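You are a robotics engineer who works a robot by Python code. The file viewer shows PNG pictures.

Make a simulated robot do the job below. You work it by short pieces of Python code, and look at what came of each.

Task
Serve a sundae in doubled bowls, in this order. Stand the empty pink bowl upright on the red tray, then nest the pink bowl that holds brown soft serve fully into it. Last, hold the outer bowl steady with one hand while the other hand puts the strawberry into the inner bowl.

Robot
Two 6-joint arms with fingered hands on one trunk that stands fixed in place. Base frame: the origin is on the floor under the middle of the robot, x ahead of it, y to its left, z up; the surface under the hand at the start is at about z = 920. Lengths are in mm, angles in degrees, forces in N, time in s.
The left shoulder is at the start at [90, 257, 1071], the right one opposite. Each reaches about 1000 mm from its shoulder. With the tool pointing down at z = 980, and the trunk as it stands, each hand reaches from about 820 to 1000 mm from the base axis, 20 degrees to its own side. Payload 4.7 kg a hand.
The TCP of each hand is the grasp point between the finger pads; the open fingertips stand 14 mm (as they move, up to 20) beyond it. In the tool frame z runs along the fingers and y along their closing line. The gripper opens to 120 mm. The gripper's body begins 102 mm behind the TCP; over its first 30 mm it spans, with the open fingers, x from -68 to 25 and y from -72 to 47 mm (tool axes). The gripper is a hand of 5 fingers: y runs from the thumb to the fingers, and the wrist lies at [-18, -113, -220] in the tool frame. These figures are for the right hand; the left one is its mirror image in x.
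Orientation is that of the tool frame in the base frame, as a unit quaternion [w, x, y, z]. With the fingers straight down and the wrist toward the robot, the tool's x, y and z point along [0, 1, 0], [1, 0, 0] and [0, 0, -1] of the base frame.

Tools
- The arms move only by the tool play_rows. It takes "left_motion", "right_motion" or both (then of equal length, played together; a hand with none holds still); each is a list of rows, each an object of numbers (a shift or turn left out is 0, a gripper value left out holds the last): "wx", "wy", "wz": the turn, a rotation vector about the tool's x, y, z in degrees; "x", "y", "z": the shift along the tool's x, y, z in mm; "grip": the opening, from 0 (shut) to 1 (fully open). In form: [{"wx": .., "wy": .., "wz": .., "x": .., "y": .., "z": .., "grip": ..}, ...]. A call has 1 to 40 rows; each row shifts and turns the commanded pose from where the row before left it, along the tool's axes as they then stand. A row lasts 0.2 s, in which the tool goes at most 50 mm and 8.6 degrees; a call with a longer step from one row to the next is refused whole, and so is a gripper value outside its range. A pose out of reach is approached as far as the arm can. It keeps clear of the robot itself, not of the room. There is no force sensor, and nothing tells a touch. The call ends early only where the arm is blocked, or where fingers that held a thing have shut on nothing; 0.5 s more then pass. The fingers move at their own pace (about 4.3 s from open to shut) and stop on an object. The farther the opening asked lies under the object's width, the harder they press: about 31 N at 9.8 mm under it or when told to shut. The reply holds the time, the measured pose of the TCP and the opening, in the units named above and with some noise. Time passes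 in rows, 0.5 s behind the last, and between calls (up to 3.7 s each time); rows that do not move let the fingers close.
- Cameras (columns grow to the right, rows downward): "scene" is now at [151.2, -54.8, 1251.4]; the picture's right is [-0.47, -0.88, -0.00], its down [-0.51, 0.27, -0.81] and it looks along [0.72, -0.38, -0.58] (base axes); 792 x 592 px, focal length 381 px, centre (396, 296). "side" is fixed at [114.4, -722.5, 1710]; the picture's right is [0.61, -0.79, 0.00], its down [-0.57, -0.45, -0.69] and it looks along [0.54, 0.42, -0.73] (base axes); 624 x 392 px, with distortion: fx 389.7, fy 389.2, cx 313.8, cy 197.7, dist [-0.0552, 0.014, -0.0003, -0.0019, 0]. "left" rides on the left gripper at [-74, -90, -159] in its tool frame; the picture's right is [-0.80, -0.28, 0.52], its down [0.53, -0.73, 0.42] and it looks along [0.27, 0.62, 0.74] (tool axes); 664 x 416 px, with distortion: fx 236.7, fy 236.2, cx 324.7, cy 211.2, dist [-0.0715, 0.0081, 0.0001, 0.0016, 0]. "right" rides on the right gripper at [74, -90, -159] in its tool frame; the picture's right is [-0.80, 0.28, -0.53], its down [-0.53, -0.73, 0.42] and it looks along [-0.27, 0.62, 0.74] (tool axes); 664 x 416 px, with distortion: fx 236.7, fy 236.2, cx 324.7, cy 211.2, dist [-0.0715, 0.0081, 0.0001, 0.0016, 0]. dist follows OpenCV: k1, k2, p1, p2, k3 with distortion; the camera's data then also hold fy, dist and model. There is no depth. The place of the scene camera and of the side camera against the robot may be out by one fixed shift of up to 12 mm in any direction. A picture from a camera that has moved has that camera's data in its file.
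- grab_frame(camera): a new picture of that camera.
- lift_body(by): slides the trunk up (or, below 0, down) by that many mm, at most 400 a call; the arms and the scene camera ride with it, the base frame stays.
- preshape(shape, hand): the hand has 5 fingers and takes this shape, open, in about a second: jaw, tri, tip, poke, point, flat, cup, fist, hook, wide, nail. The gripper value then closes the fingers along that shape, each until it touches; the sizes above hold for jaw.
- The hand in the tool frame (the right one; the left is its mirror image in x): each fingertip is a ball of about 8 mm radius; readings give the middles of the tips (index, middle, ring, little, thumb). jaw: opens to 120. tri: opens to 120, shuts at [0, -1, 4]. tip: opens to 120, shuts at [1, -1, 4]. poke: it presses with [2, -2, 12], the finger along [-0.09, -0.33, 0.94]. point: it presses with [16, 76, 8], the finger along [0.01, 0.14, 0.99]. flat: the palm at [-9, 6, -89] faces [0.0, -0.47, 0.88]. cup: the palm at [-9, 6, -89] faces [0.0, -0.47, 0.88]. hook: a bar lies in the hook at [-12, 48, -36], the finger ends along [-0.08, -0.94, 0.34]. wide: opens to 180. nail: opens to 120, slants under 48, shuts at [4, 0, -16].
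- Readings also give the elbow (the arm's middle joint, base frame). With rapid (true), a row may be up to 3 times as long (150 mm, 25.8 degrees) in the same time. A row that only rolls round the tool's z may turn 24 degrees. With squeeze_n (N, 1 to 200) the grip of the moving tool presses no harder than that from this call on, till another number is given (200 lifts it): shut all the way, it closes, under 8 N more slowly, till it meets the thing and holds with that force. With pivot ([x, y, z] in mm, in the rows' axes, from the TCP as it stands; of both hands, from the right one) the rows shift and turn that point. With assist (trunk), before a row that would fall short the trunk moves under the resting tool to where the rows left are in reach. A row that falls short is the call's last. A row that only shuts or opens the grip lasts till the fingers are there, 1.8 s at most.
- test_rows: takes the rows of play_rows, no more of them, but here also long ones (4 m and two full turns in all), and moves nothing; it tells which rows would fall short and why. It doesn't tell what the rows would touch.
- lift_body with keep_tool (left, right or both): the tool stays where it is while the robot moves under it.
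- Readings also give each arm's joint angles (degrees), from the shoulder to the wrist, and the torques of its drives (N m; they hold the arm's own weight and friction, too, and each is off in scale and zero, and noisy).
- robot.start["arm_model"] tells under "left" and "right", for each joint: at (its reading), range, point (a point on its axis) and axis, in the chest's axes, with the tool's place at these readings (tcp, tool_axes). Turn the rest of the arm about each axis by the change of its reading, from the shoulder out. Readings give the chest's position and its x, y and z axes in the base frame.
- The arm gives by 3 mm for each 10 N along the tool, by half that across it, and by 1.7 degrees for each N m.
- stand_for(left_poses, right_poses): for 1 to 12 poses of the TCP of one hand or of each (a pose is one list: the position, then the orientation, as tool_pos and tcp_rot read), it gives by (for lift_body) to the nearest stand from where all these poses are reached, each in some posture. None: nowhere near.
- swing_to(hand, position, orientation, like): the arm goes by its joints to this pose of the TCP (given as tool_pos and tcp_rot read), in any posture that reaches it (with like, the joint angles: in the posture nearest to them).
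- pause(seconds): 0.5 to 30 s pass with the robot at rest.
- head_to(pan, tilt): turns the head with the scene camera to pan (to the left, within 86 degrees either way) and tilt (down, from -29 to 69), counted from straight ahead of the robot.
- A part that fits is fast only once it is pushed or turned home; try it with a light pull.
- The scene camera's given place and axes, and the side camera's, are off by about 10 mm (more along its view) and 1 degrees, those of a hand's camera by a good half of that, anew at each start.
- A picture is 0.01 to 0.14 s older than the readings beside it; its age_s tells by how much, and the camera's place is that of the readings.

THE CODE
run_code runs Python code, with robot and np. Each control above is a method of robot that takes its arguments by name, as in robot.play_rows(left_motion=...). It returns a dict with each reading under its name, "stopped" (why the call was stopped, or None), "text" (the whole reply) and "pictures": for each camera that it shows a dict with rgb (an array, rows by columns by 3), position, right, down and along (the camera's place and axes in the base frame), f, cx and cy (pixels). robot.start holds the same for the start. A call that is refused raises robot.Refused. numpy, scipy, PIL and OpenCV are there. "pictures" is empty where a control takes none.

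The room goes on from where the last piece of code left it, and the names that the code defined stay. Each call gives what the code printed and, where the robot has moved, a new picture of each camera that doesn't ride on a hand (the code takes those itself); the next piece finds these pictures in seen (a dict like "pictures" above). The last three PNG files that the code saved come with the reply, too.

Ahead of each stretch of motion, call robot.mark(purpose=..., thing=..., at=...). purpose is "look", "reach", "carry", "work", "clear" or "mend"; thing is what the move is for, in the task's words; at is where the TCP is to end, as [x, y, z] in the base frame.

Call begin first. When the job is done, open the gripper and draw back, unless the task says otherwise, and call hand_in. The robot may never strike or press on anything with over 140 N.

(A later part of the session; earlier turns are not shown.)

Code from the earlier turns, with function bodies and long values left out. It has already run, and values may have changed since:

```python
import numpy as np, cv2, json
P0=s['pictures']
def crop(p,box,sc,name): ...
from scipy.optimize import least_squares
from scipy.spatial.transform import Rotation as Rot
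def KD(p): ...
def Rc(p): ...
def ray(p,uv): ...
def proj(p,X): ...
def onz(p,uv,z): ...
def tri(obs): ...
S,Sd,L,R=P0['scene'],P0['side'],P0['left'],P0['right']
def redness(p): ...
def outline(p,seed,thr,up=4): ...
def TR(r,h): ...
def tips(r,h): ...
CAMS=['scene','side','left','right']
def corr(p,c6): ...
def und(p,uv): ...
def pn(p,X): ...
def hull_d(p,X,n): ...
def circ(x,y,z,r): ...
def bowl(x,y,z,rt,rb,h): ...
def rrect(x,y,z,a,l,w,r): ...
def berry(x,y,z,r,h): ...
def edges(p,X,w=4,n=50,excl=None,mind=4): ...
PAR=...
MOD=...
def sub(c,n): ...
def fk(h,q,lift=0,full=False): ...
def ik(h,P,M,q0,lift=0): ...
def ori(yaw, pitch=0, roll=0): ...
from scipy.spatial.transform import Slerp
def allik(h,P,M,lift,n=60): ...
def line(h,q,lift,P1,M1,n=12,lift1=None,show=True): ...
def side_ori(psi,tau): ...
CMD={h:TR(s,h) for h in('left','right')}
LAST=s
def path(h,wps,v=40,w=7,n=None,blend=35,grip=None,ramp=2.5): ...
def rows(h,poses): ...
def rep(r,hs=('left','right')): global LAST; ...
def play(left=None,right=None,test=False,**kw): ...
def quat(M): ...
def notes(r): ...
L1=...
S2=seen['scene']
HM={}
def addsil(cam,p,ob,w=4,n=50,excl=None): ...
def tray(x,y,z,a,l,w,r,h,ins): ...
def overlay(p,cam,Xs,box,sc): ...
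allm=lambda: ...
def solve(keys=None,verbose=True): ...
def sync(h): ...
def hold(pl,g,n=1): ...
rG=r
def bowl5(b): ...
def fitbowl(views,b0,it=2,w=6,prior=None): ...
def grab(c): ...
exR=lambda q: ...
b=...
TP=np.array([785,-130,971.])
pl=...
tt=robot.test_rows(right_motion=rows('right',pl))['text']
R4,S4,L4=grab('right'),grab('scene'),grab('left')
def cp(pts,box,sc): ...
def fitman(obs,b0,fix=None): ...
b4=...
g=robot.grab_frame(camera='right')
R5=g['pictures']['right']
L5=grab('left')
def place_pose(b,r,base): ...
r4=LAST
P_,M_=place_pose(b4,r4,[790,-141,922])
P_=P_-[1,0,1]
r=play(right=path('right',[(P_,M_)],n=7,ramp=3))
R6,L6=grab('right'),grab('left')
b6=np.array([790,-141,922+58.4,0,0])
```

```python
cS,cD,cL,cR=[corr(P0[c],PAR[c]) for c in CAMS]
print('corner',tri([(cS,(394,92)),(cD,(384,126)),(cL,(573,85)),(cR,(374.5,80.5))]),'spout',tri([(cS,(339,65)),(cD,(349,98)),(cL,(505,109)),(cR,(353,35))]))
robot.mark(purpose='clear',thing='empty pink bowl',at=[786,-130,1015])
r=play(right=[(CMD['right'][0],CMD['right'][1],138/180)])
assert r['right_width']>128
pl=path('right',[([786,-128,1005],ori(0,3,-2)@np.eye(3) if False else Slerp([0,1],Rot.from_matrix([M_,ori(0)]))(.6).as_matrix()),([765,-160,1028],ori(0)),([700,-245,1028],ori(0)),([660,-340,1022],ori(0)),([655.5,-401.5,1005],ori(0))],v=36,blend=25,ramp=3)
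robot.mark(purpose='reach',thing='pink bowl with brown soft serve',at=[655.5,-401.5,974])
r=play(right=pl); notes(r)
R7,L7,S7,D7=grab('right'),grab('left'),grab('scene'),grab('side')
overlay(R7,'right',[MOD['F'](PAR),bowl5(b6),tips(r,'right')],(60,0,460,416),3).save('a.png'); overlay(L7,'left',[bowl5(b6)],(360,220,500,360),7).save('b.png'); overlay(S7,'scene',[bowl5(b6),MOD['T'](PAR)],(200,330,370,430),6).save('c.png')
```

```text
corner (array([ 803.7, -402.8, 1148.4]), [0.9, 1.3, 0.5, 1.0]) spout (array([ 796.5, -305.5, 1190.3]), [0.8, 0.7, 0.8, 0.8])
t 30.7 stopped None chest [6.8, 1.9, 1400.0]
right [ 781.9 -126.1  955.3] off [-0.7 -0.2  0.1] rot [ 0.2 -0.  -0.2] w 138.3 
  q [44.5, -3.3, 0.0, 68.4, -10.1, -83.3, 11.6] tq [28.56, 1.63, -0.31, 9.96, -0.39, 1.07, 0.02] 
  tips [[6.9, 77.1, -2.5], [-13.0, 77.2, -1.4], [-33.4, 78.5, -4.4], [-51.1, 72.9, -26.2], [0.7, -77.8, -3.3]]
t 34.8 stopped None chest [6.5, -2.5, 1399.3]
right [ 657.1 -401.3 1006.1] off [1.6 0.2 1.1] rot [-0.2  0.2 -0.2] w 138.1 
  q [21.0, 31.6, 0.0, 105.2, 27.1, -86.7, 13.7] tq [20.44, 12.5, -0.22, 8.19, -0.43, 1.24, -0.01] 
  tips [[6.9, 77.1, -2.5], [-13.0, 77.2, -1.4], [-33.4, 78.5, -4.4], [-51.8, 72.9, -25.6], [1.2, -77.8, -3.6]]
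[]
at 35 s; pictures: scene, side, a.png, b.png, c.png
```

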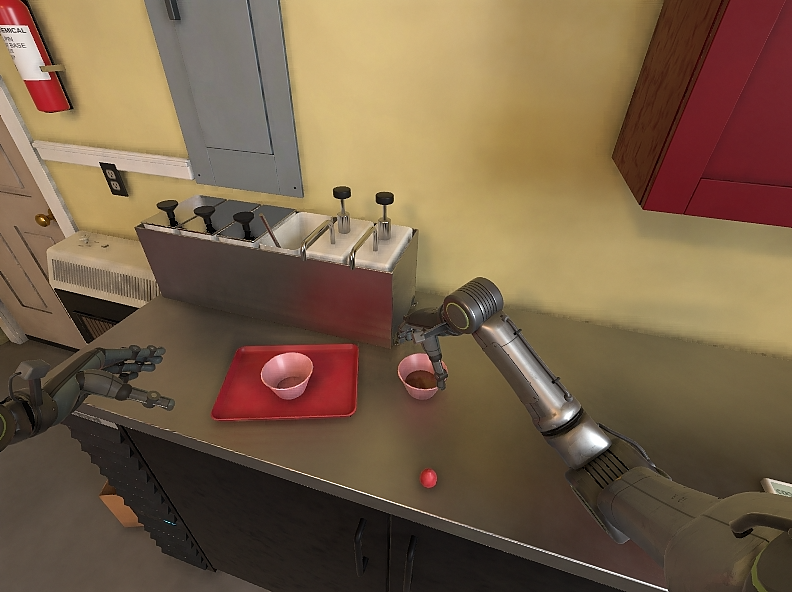

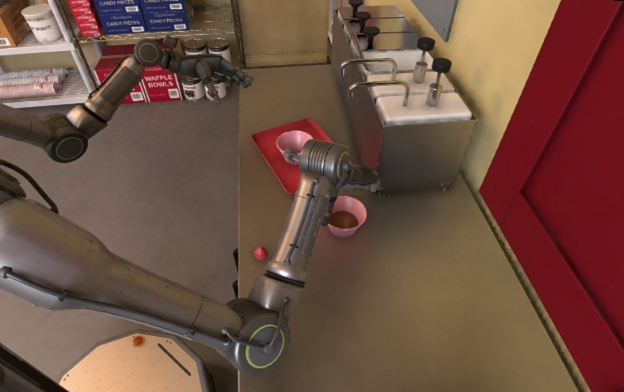

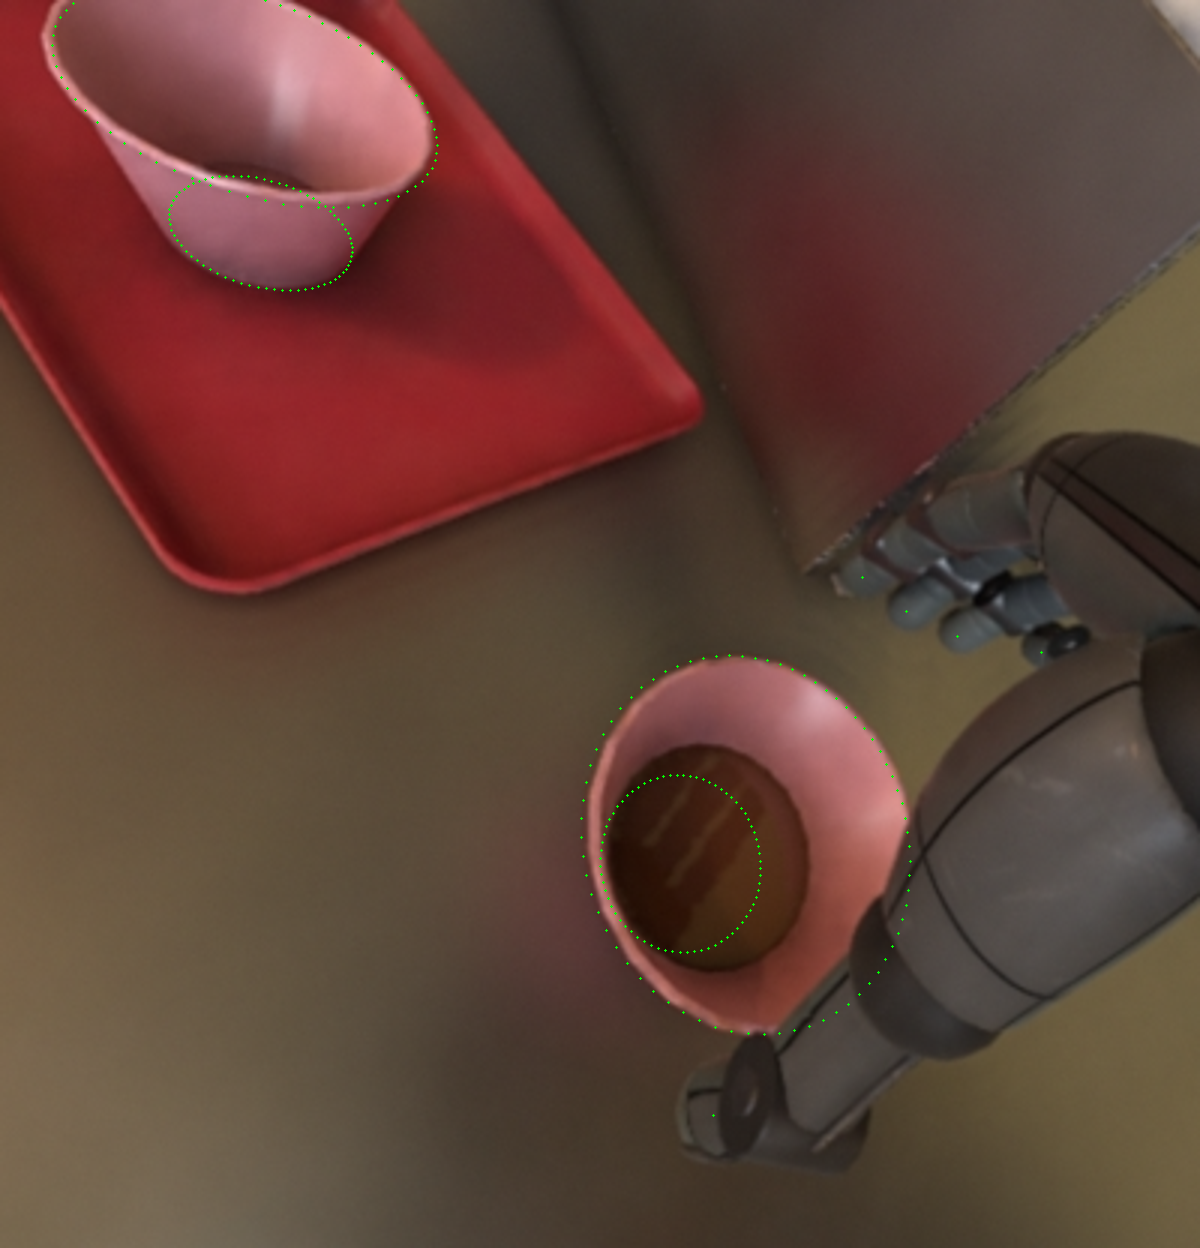

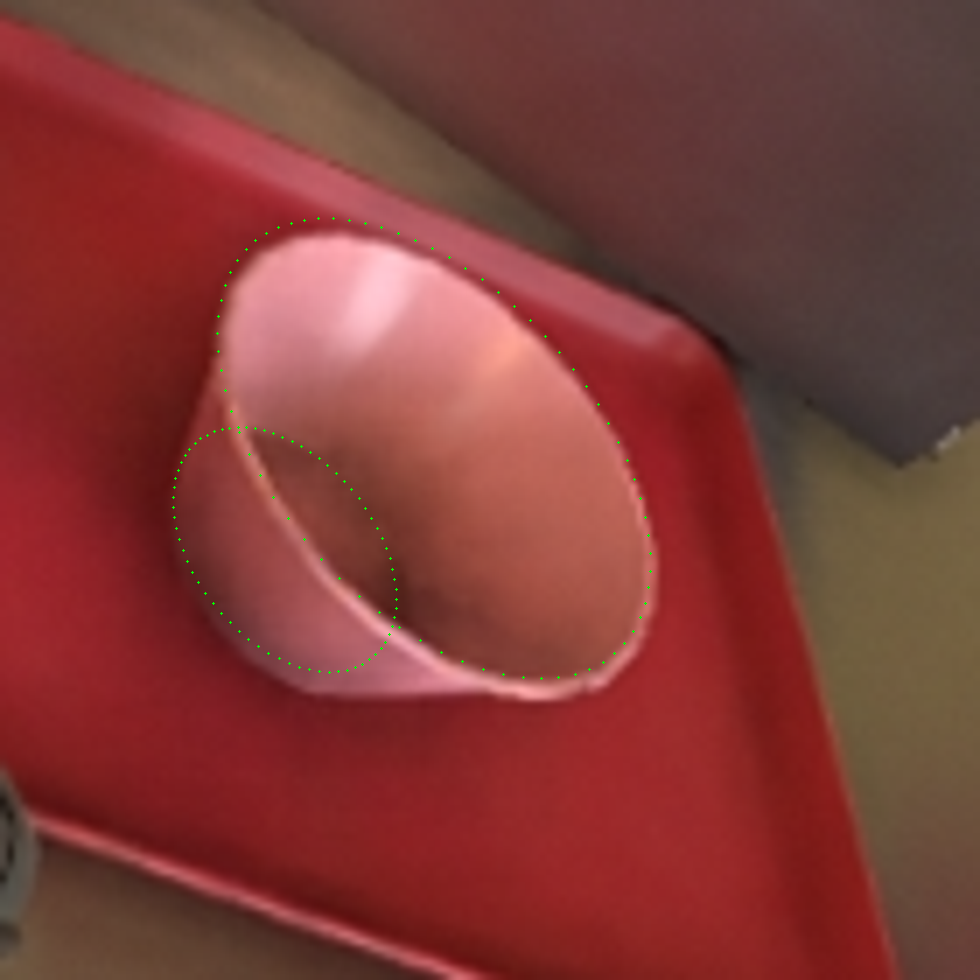

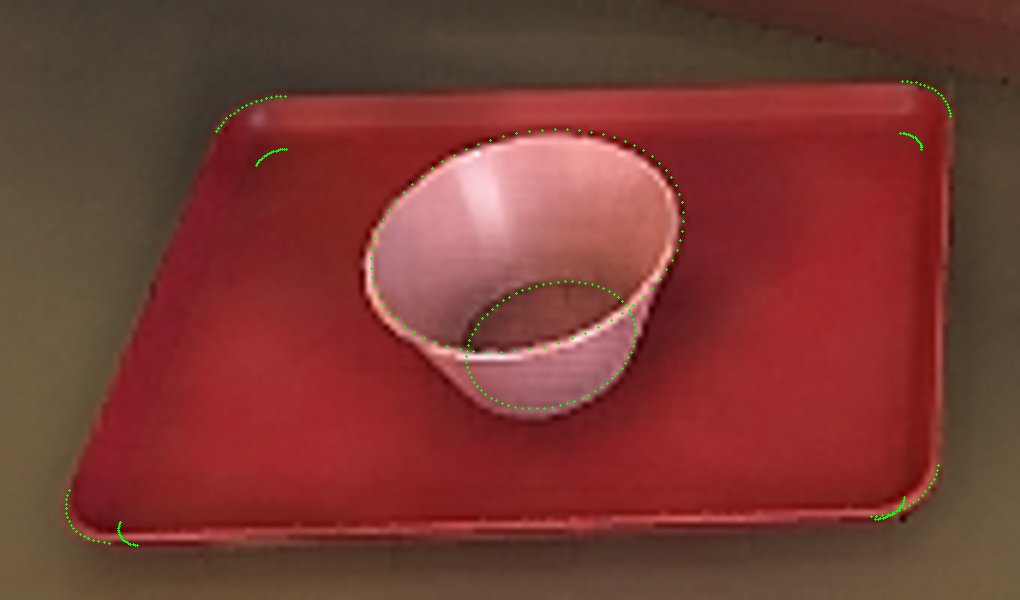

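```python
_red=redness
def green(p):
    g=p['rgb'][...,1].astype(np.float32)*.5+p['rgb'][...,2]*.5; return np.dstack([g,g/3,g])
redness=green
bE=fitbowl([('right',R7,None),('scene',S7,None),('left',L7,None),('side',D7,lambda q:q[1]>143 or q[0]>305)],np.array([787,-139.5,980.4,0,0]),it=3,w=3,prior=np.array([99,99,99,.05,.05]))
redness=_red
bF=fitbowl([('right',R7,lambda q:HM['right'][int(q[1]),int(q[0])]),('scene',S2,None),('side',Sd,None),('left',L1['pictures']['left'],None)],np.array([655,-405,977.7,0,0]),it=3,w=4,prior=np.array([99,99,99,.05,.05]))
pc=corr(R7,PAR['right']); n=und(R7,cp([(640,772),(700,745),(760,765),(795,812),(808,870),(790,935),(750,966),(715,971),(660,952)],(60,0),3))
o=least_squares(lambda x:hull_d(pc,circ(bF[0],bF[1],x[0],x[1]),n),[940,38]); print('soft serve z, r',o.x,o.fun)
overlay(R7,'right',[bowl5(bF),bowl5(bE),circ(bF[0],bF[1],*o.x)],(60,0,460,416),3).save('a.png'); overlay(L7,'left',[bowl5(bE)],(360,220,500,360),7).save('b.png')
```

```text
bowl [ 786.4 -139.1  981.2    0.    -0. ] base [ 786.4 -139.1  922.8] zmin 922.8 n [55, 50, 89, 15] med 0.41
bowl [ 655.2 -405.6  977.4    0.    -0. ] base [ 655.2 -405.6  919. ] zmin 919.0 n [53, 50, 49, 73] med 0.4
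soft serve z, r [940.7  37.7] [-0.8 -0.5 -0.4 -0.9 -0.1  1.4  1.1  0.3 -0.4]
at 35 s; pictures: a.png, b.png
```

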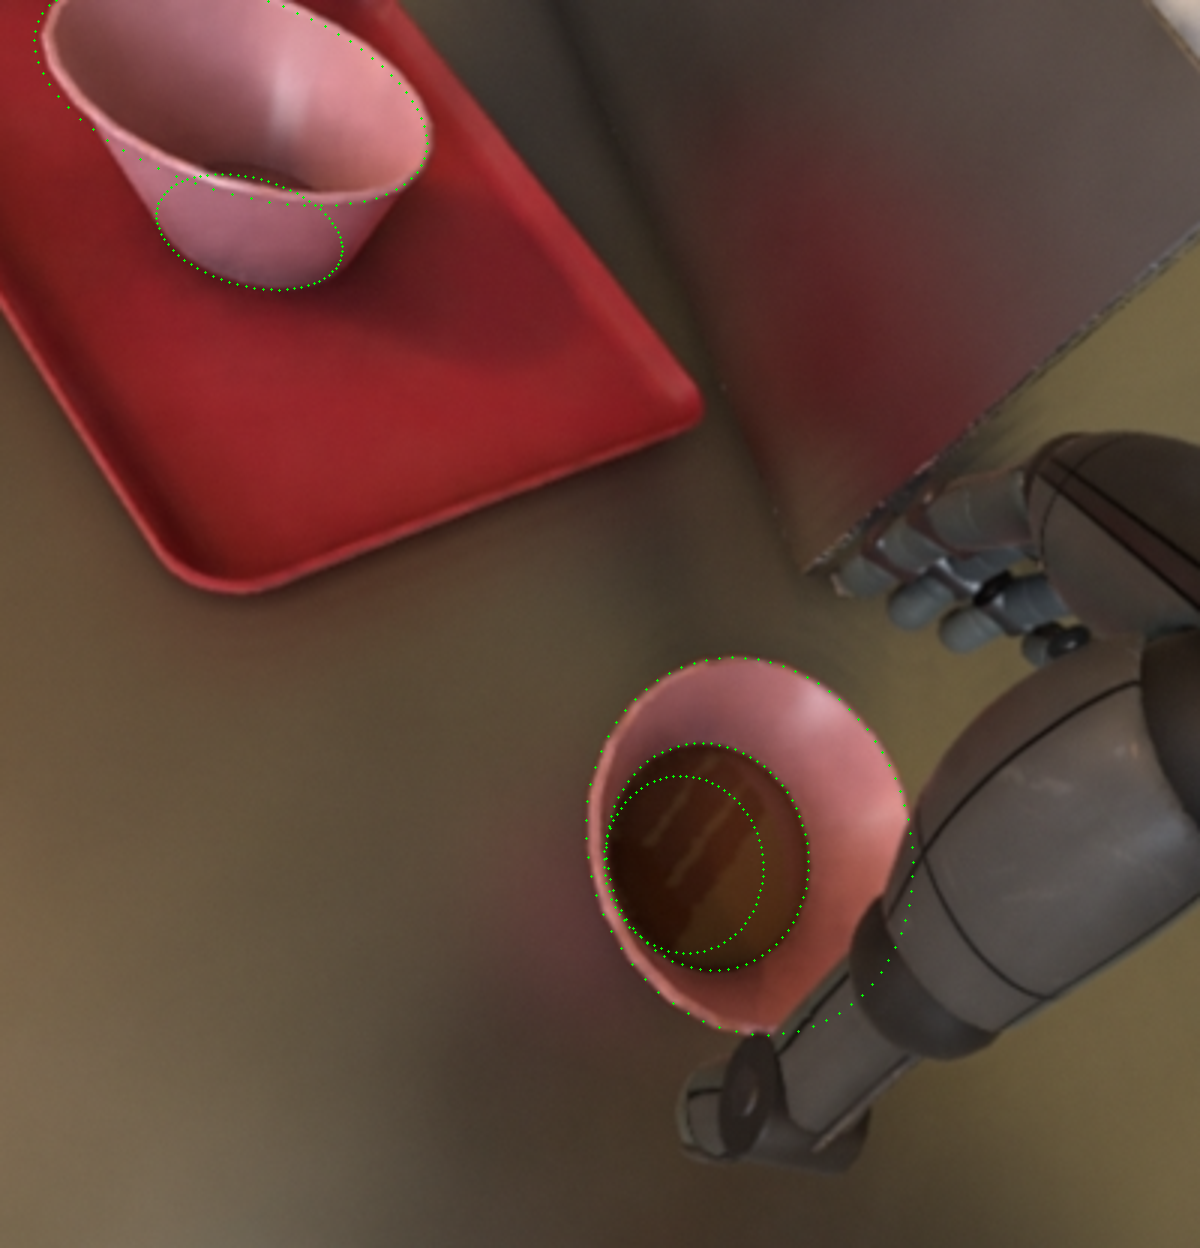

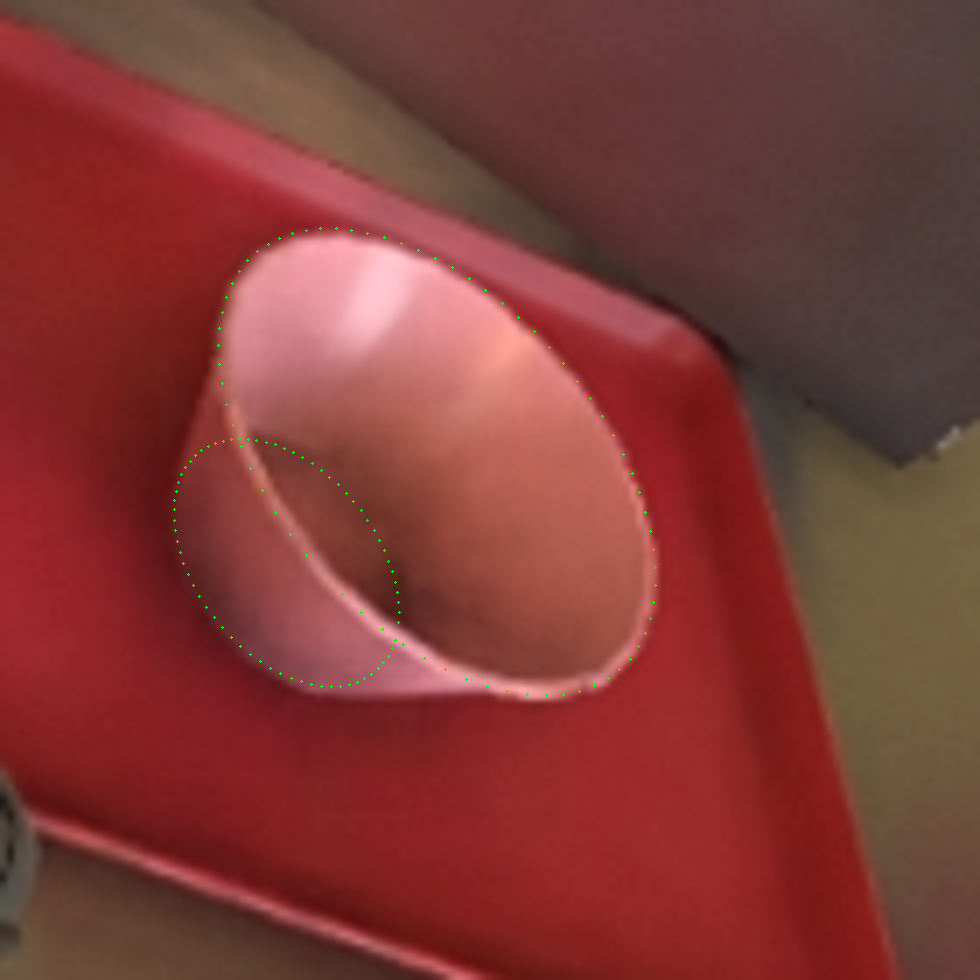

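```python
G=[655.8,-402.6,972.8]
robot.mark(purpose='reach',thing='pink bowl with brown soft serve',at=G)
r=play(right=hold(path('right',[(G,ori(0))],v=12,ramp=1.5,grip=128/180),97/180),squeeze_n=4); notes(r); rG=r
R8,L8,S8,D8=grab('right'),grab('left'),grab('scene'),grab('side')
overlay(R8,'right',[bowl5(bF),tips(r,'right')],(220,130,460,416),4).save('a.png'); overlay(L8,'left',[bowl5(bF),tips(r,'right')],(500,280,640,410),7).save('b.png')
```

```text
t 37.6 stopped None chest [6.3, -2.5, 1399.4]
right [ 657.  -401.8  973.1] off [1.2 0.8 0.3] rot [-0.2  0.2 -0.2] w 104.3 
  q [19.2, 29.7, 0.0, 102.6, 25.4, -82.8, 11.7] tq [19.93, 12.84, -0.18, 8.05, -0.25, 1.31, -0.01] 
  tips [[7.7, 57.5, 5.3], [-13.3, 57.3, 5.3], [-32.1, 53.8, 0.2], [-51.1, 54.7, -16.4], [0.1, -61.9, 4.3]]
[]
at 38 s; pictures: scene, side, a.png, b.png
```

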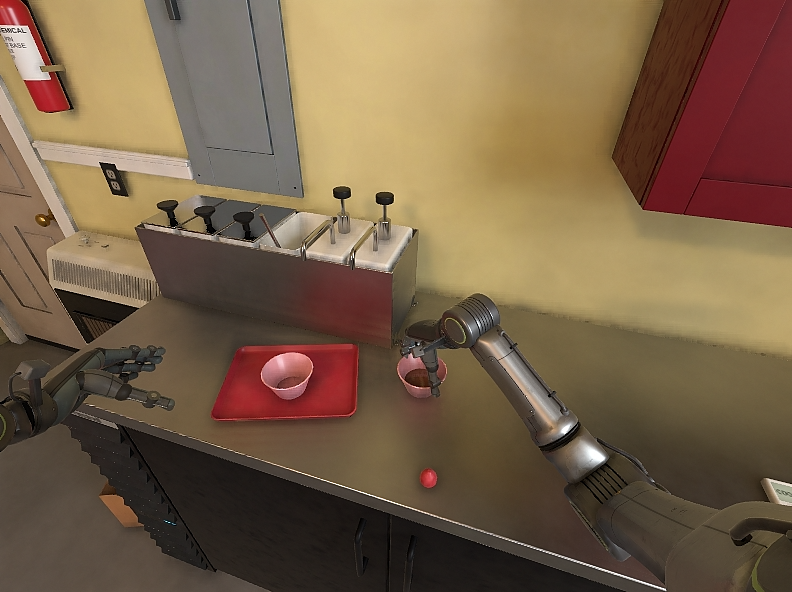

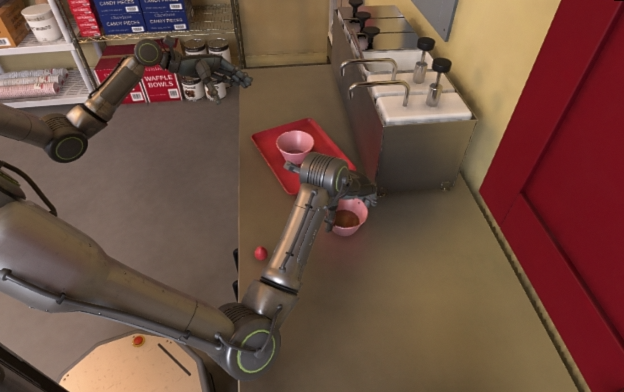

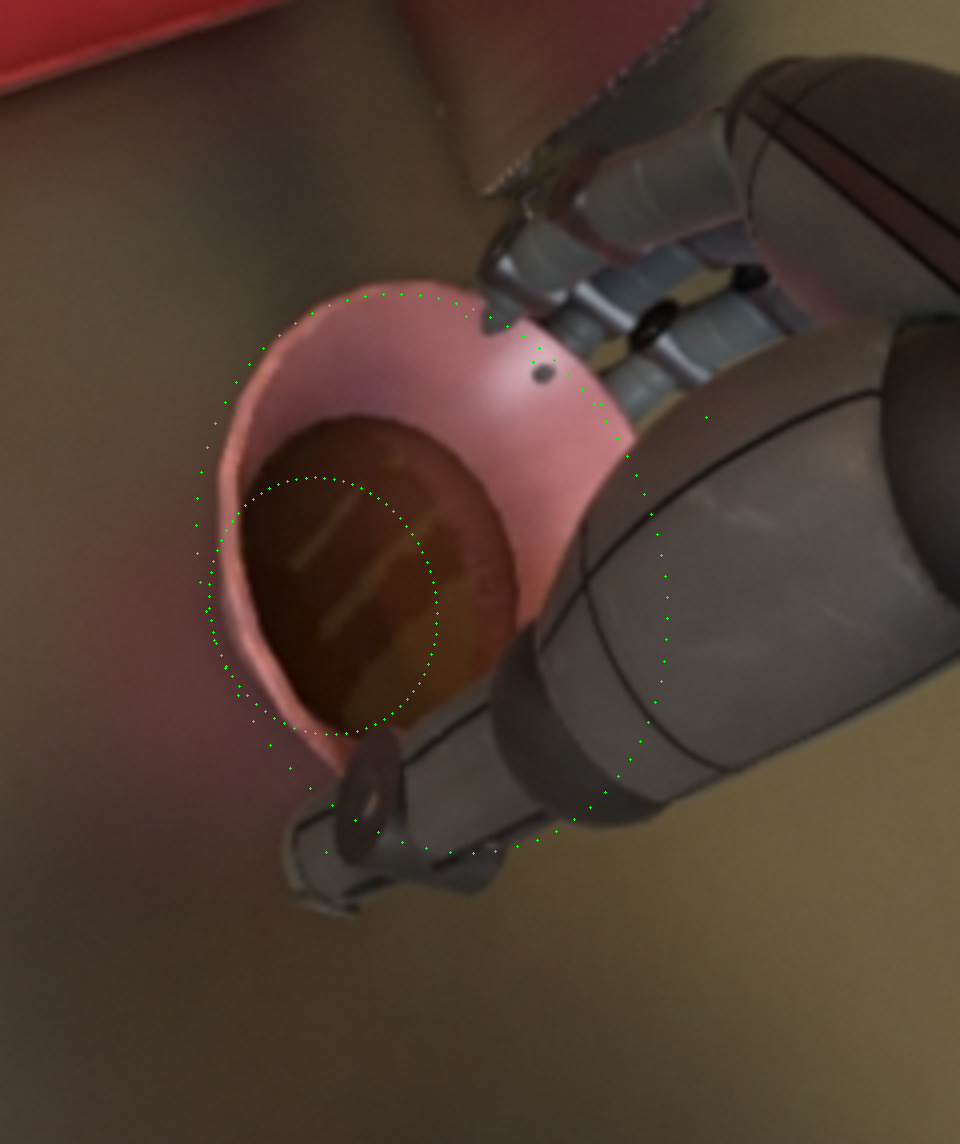

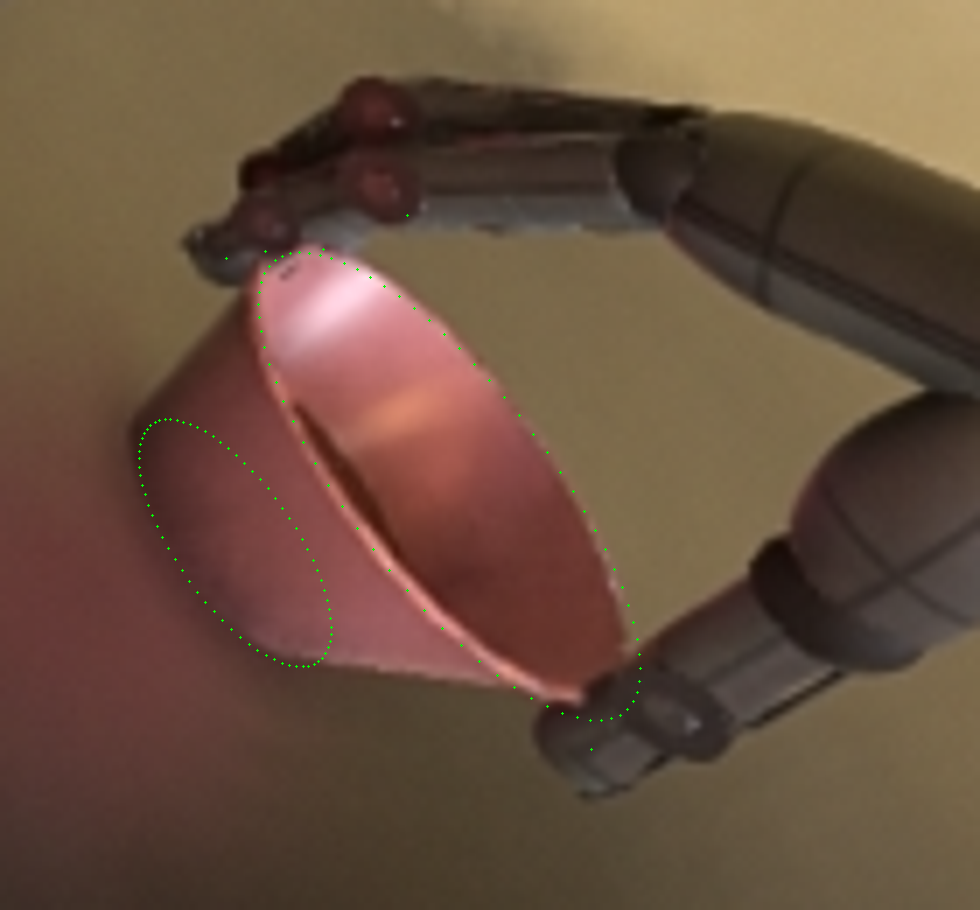

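```python
b8=fitbowl([('right',R8,lambda q:(q[0]-302)*0.72+(q[1]-312)*0.69>0),('left',L8,lambda q:q[1]<320 or (q[1]>372 and q[0]>575))],bF+[3,-1,0,0,0],it=3)
robot.mark(purpose='carry',thing='pink bowl with brown soft serve',at=[785,-134,991])
r=play(right=path('right',[([655.8,-402.6,995],ori(0))],n=5,ramp=2.5)); notes(r); r9=r
R9,L9=grab('right'),grab('left')
b9=b8.copy(); b9[:3]+=TR(r,'right')[0]-TR(rG,'right')[0]; print(b9)
b9=fitbowl([('right',R9,lambda q:(q[0]-302)*0.72+(q[1]-312)*0.69>0),('left',L9,lambda q:q[1]<314 or (q[1]>366 and q[0]>586))],b9,it=3)
overlay(R9,'right',[bowl5(b9),tips(r,'right')],(220,130,460,416),4).save('a.png'); overlay(L9,'left',[bowl5(b9),tips(r,'right')],(500,280,640,410),7).save('b.png')
```

```text
bowl [ 658.8 -407.4  978.5    1.7   -0.9] base [ 659.7 -405.7  920.1] zmin 919.0 n [47, 54] med 0.31
t 39.1 stopped None chest [6.6, -2.7, 1399.3]
right [ 655.8 -403.4  995.8] off [ 0.  -0.8  0.8] rot [-0.2  0.  -0.2] w 104.3 
  q [20.3, 31.3, 0.0, 104.5, 26.9, -85.3, 13.1] tq [20.49, 13.49, -0.24, 8.54, -0.22, 1.3, 0.04] 
  tips [[7.7, 57.5, 5.3], [-13.3, 57.3, 5.3], [-32.1, 53.8, 0.2], [-50.0, 54.2, -16.7], [0.1, -61.9, 4.3]]
[]
[ 657.6 -409.  1001.2    1.7   -0.9]
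bowl [ 659.6 -408.8  999.4    1.8   -1.2] base [ 660.8 -406.9  941. ] zmin 939.8 n [47, 69] med 0.38
at 39 s; pictures: scene, side, a.png, b.png
```

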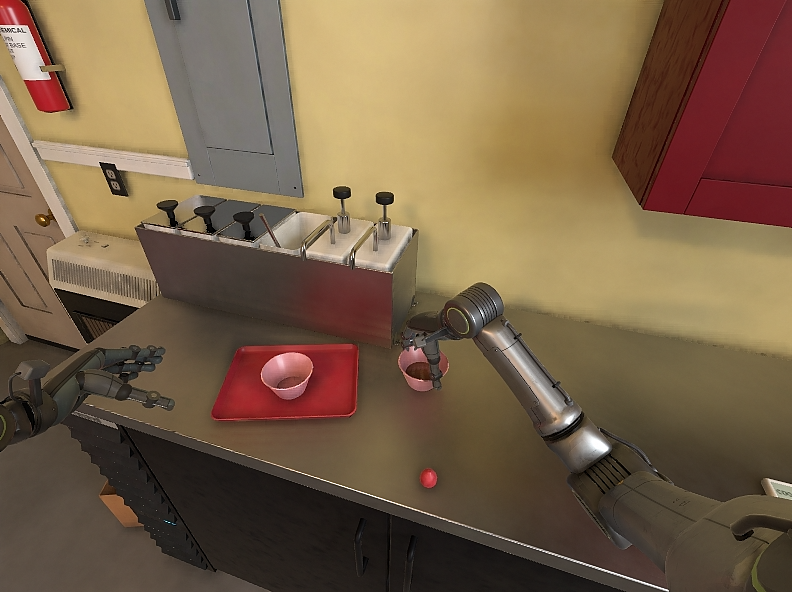

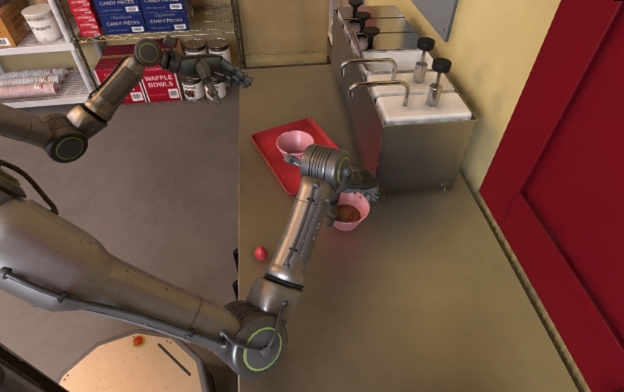

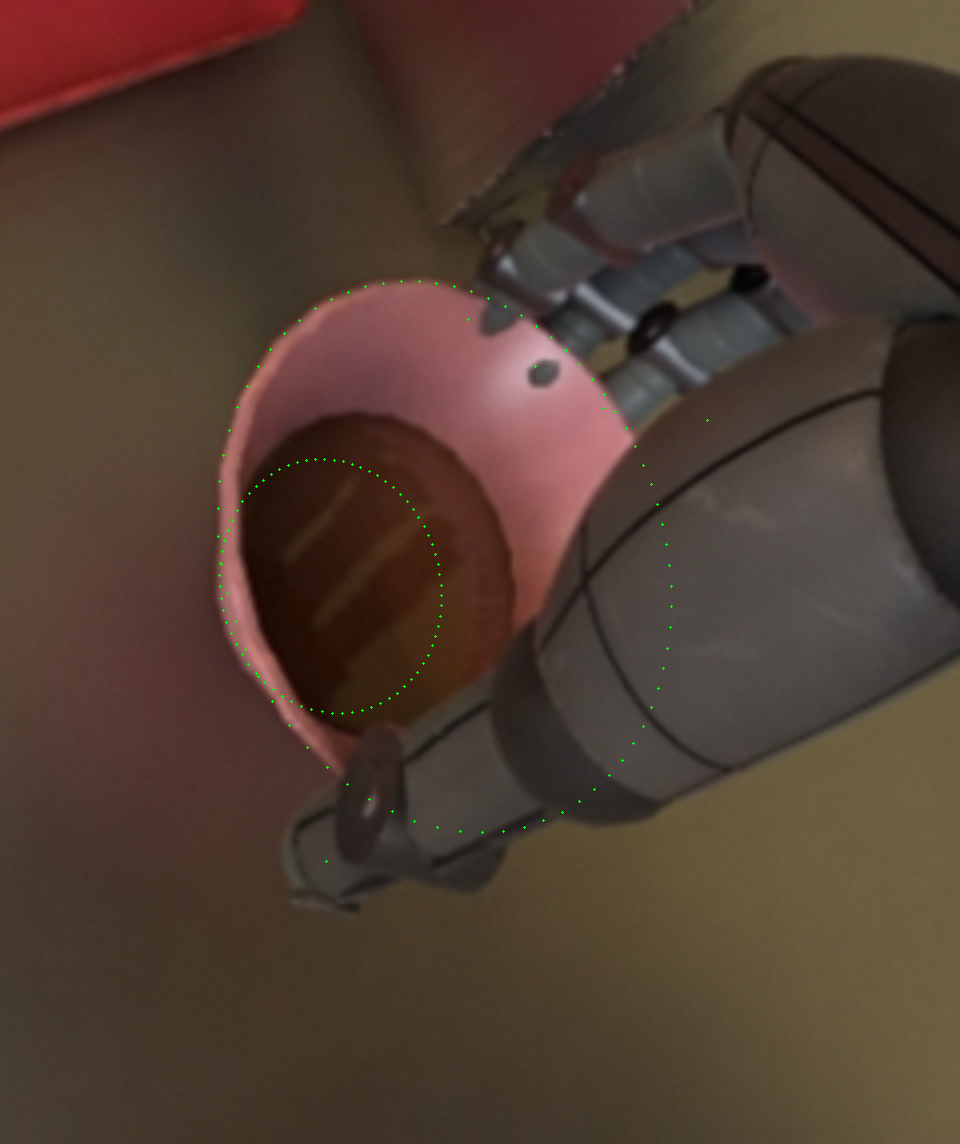

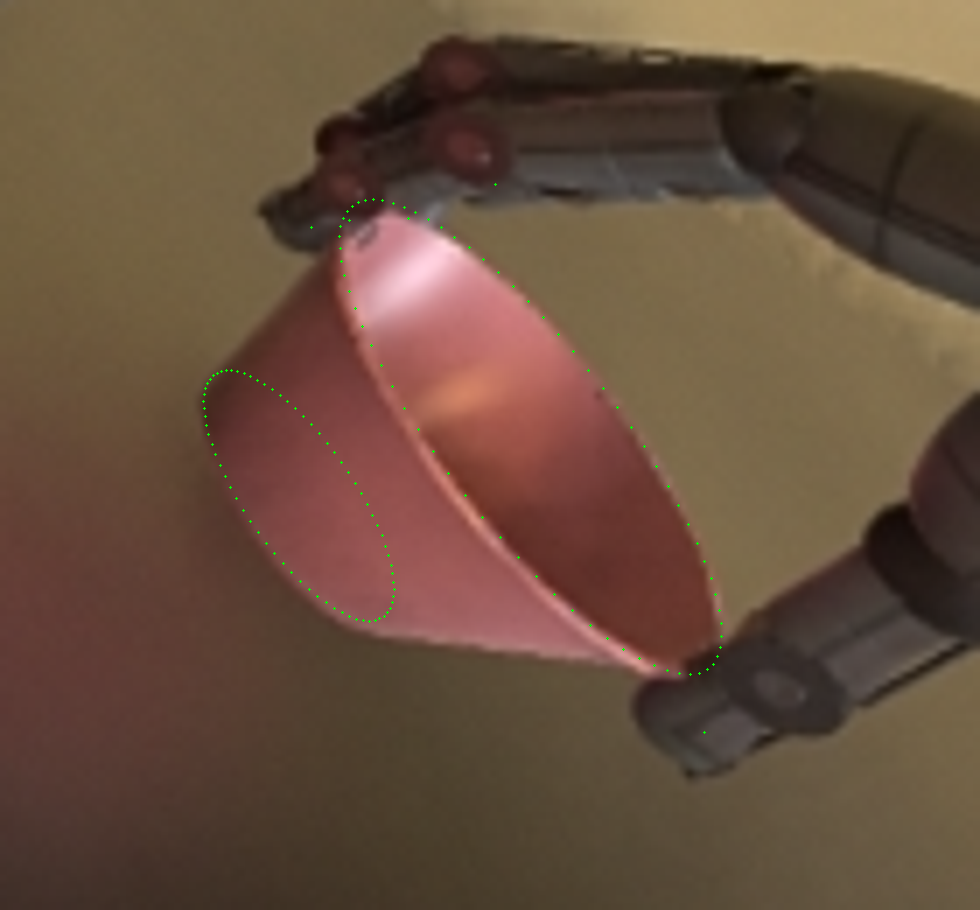

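```python
pl=path('right',[([665,-350,1030],ori(0)),([705,-255,1054],ori(0)),([775,-146,1054],ori(0)),([783,-134.5,1040],ori(0)),([783,-134.5,1016],ori(0))],v=24,blend=22,ramp=4.5)
print(len(pl))
robot.mark(purpose='carry',thing='pink bowl with brown soft serve',at=[783,-134.5,991])
r=play(right=pl); notes(r); r10=r
R10,L10,D10=grab('right'),grab('left'),grab('side')
b10=b9.copy(); b10[:3]+=TR(r,'right')[0]-TR(r9,'right')[0]; print(b10)
overlay(R10,'right',[bowl5(b10),bowl5(bE)],(220,130,460,416),4).save('a.png'); overlay(L10,'left',[bowl5(b10)[:72],bowl5(bE)],(360,210,510,350),7).save('b.png'); overlay(D10,'side',[bowl5(b10)[:72],bowl5(bE)],(250,90,360,200),7).save('c.png')
```

```text
19
t 43.8 stopped None chest [7.5, 0.7, 1399.3]
right [ 783.4 -133.5 1016.5] off [0.4 1.  0.5] rot [-0.2  0.1 -0.2] w 104.3 
  q [41.6, -1.1, 0.0, 82.1, -4.9, -85.3, 12.1] tq [27.32, 2.57, -0.27, 10.11, -0.2, 1.33, -0.03] 
  tips [[7.7, 57.5, 5.3], [-13.3, 57.3, 5.3], [-32.1, 53.8, 0.2], [-50.0, 54.2, -16.7], [0.0, -61.8, 5.0]]
[]
[ 787.2 -138.9 1020.1    1.8   -1.2]
at 44 s; pictures: scene, side, a.png, b.png, c.png
```

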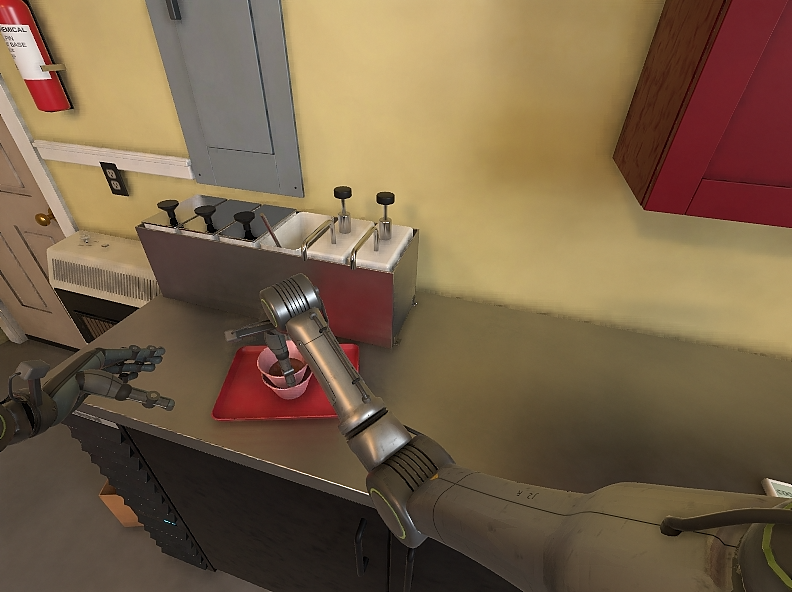

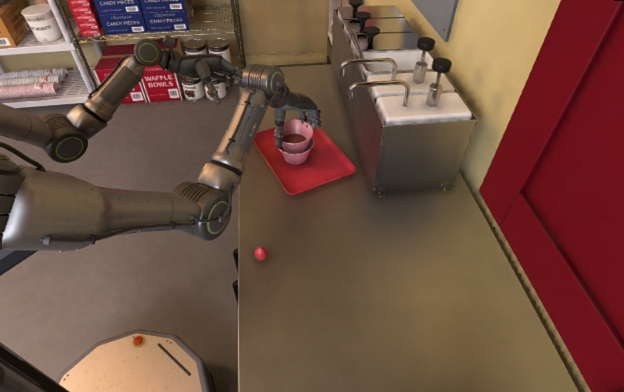

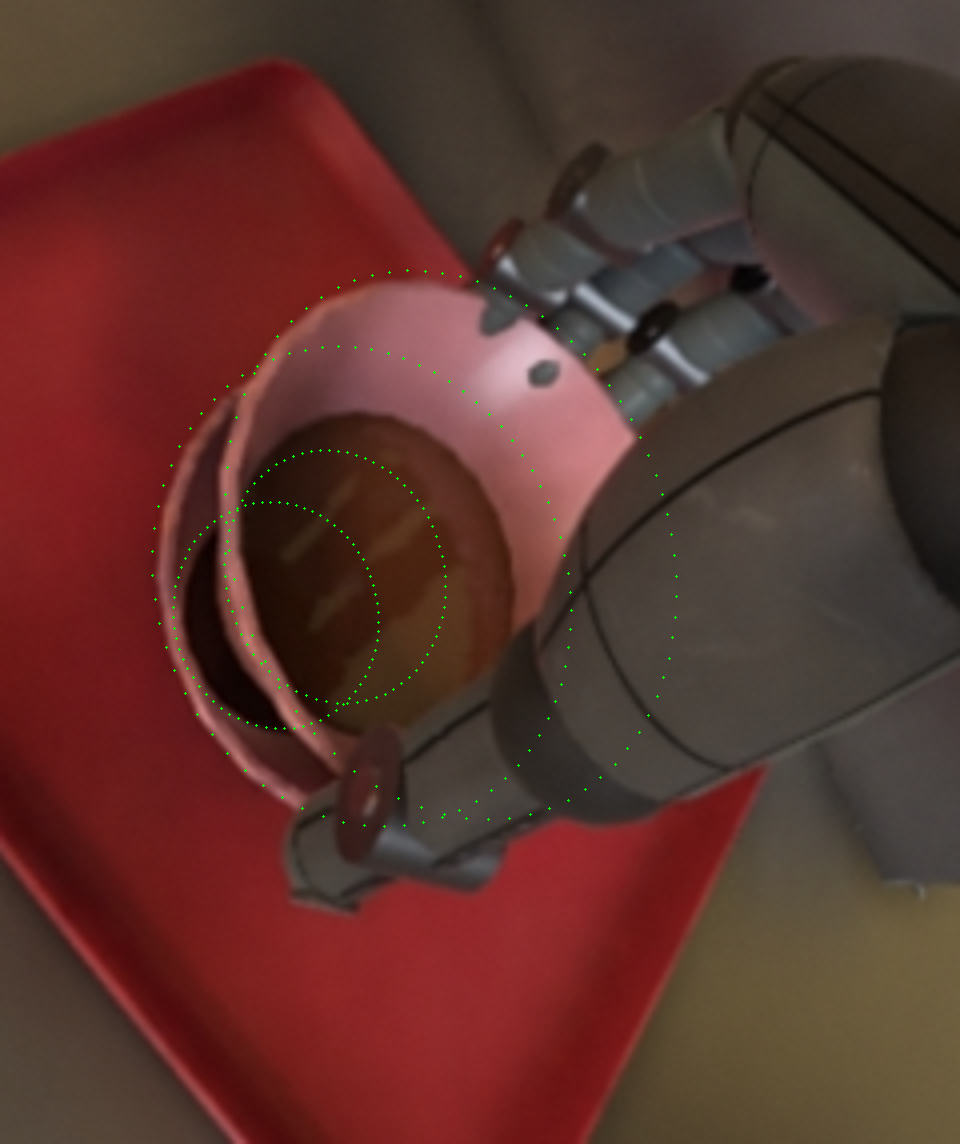

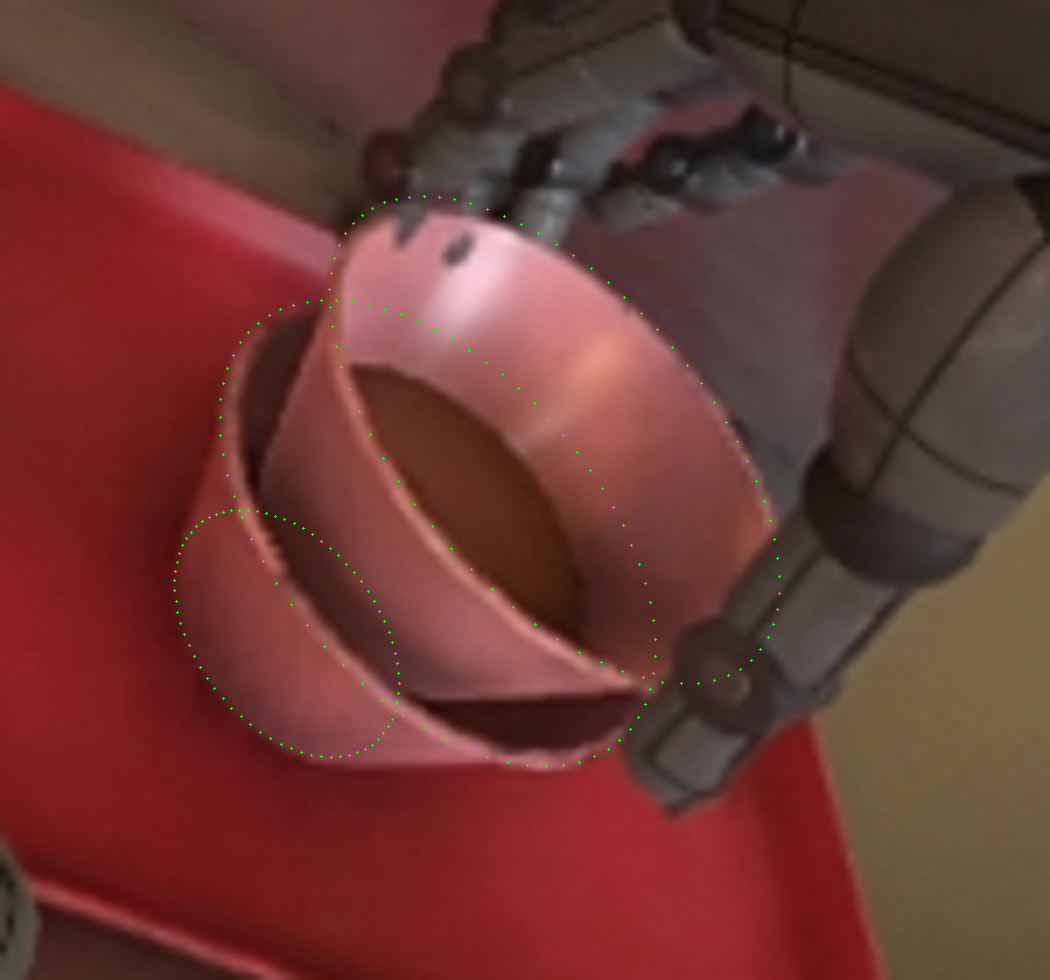

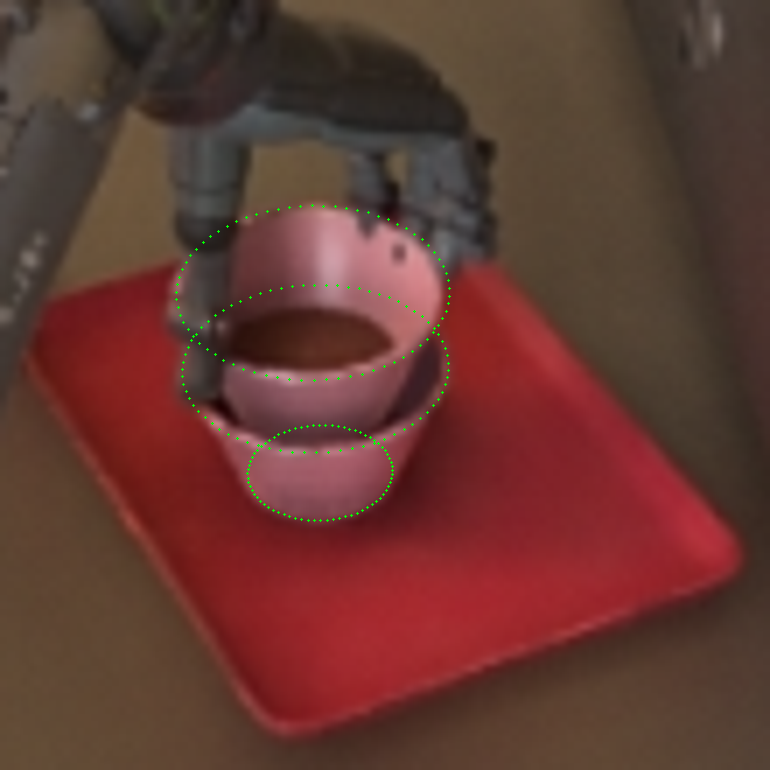

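```python
Mn=Rot.from_rotvec(np.radians([-1.2,.8,0])).as_matrix()@ori(0)
pl=path('right',[([783.3,-135.3,992.5],Mn)],n=6,ramp=2.5)
pl+=[(np.array([783.6,-135.3,991.3]),Mn,108/180),(np.array([784,-135.3,990.]),Mn,112/180),(np.array([784.5,-135.3,989.]),Mn,116/180)]
robot.mark(purpose='carry',thing='pink bowl with brown soft serve',at=[784.5,-135.3,989])
r=play(right=hold(pl,128/180)); notes(r)
R11,L11,D11=grab('right'),grab('left'),grab('side')
overlay(R11,'right',[bowl5(bE)[:72]],(220,130,460,416),4).save('a.png'); overlay(L11,'left',[bowl5(bE)],(360,210,510,350),7).save('b.png'); overlay(D11,'side',[],(250,90,360,200),7).save('c.png')
```

```text
t 46.8 stopped None chest [7.4, 0.7, 1399.3]
right [ 784.7 -136.3  988.8] off [ 0.2 -1.  -0.2] rot [ 0.2  0.  -0.2] w 130.2 
  q [40.5, -1.6, 0.0, 79.3, -6.0, -82.2, 11.7] tq [27.54, 2.1, -0.21, 9.9, -0.31, 1.29, 0.01] 
  tips [[7.0, 71.7, 0.9], [-12.6, 73.2, 1.9], [-32.4, 73.1, -2.2], [-50.3, 68.7, -22.5], [0.2, -72.8, 0.3]]
[]
at 47 s; pictures: scene, side, a.png, b.png, c.png
```

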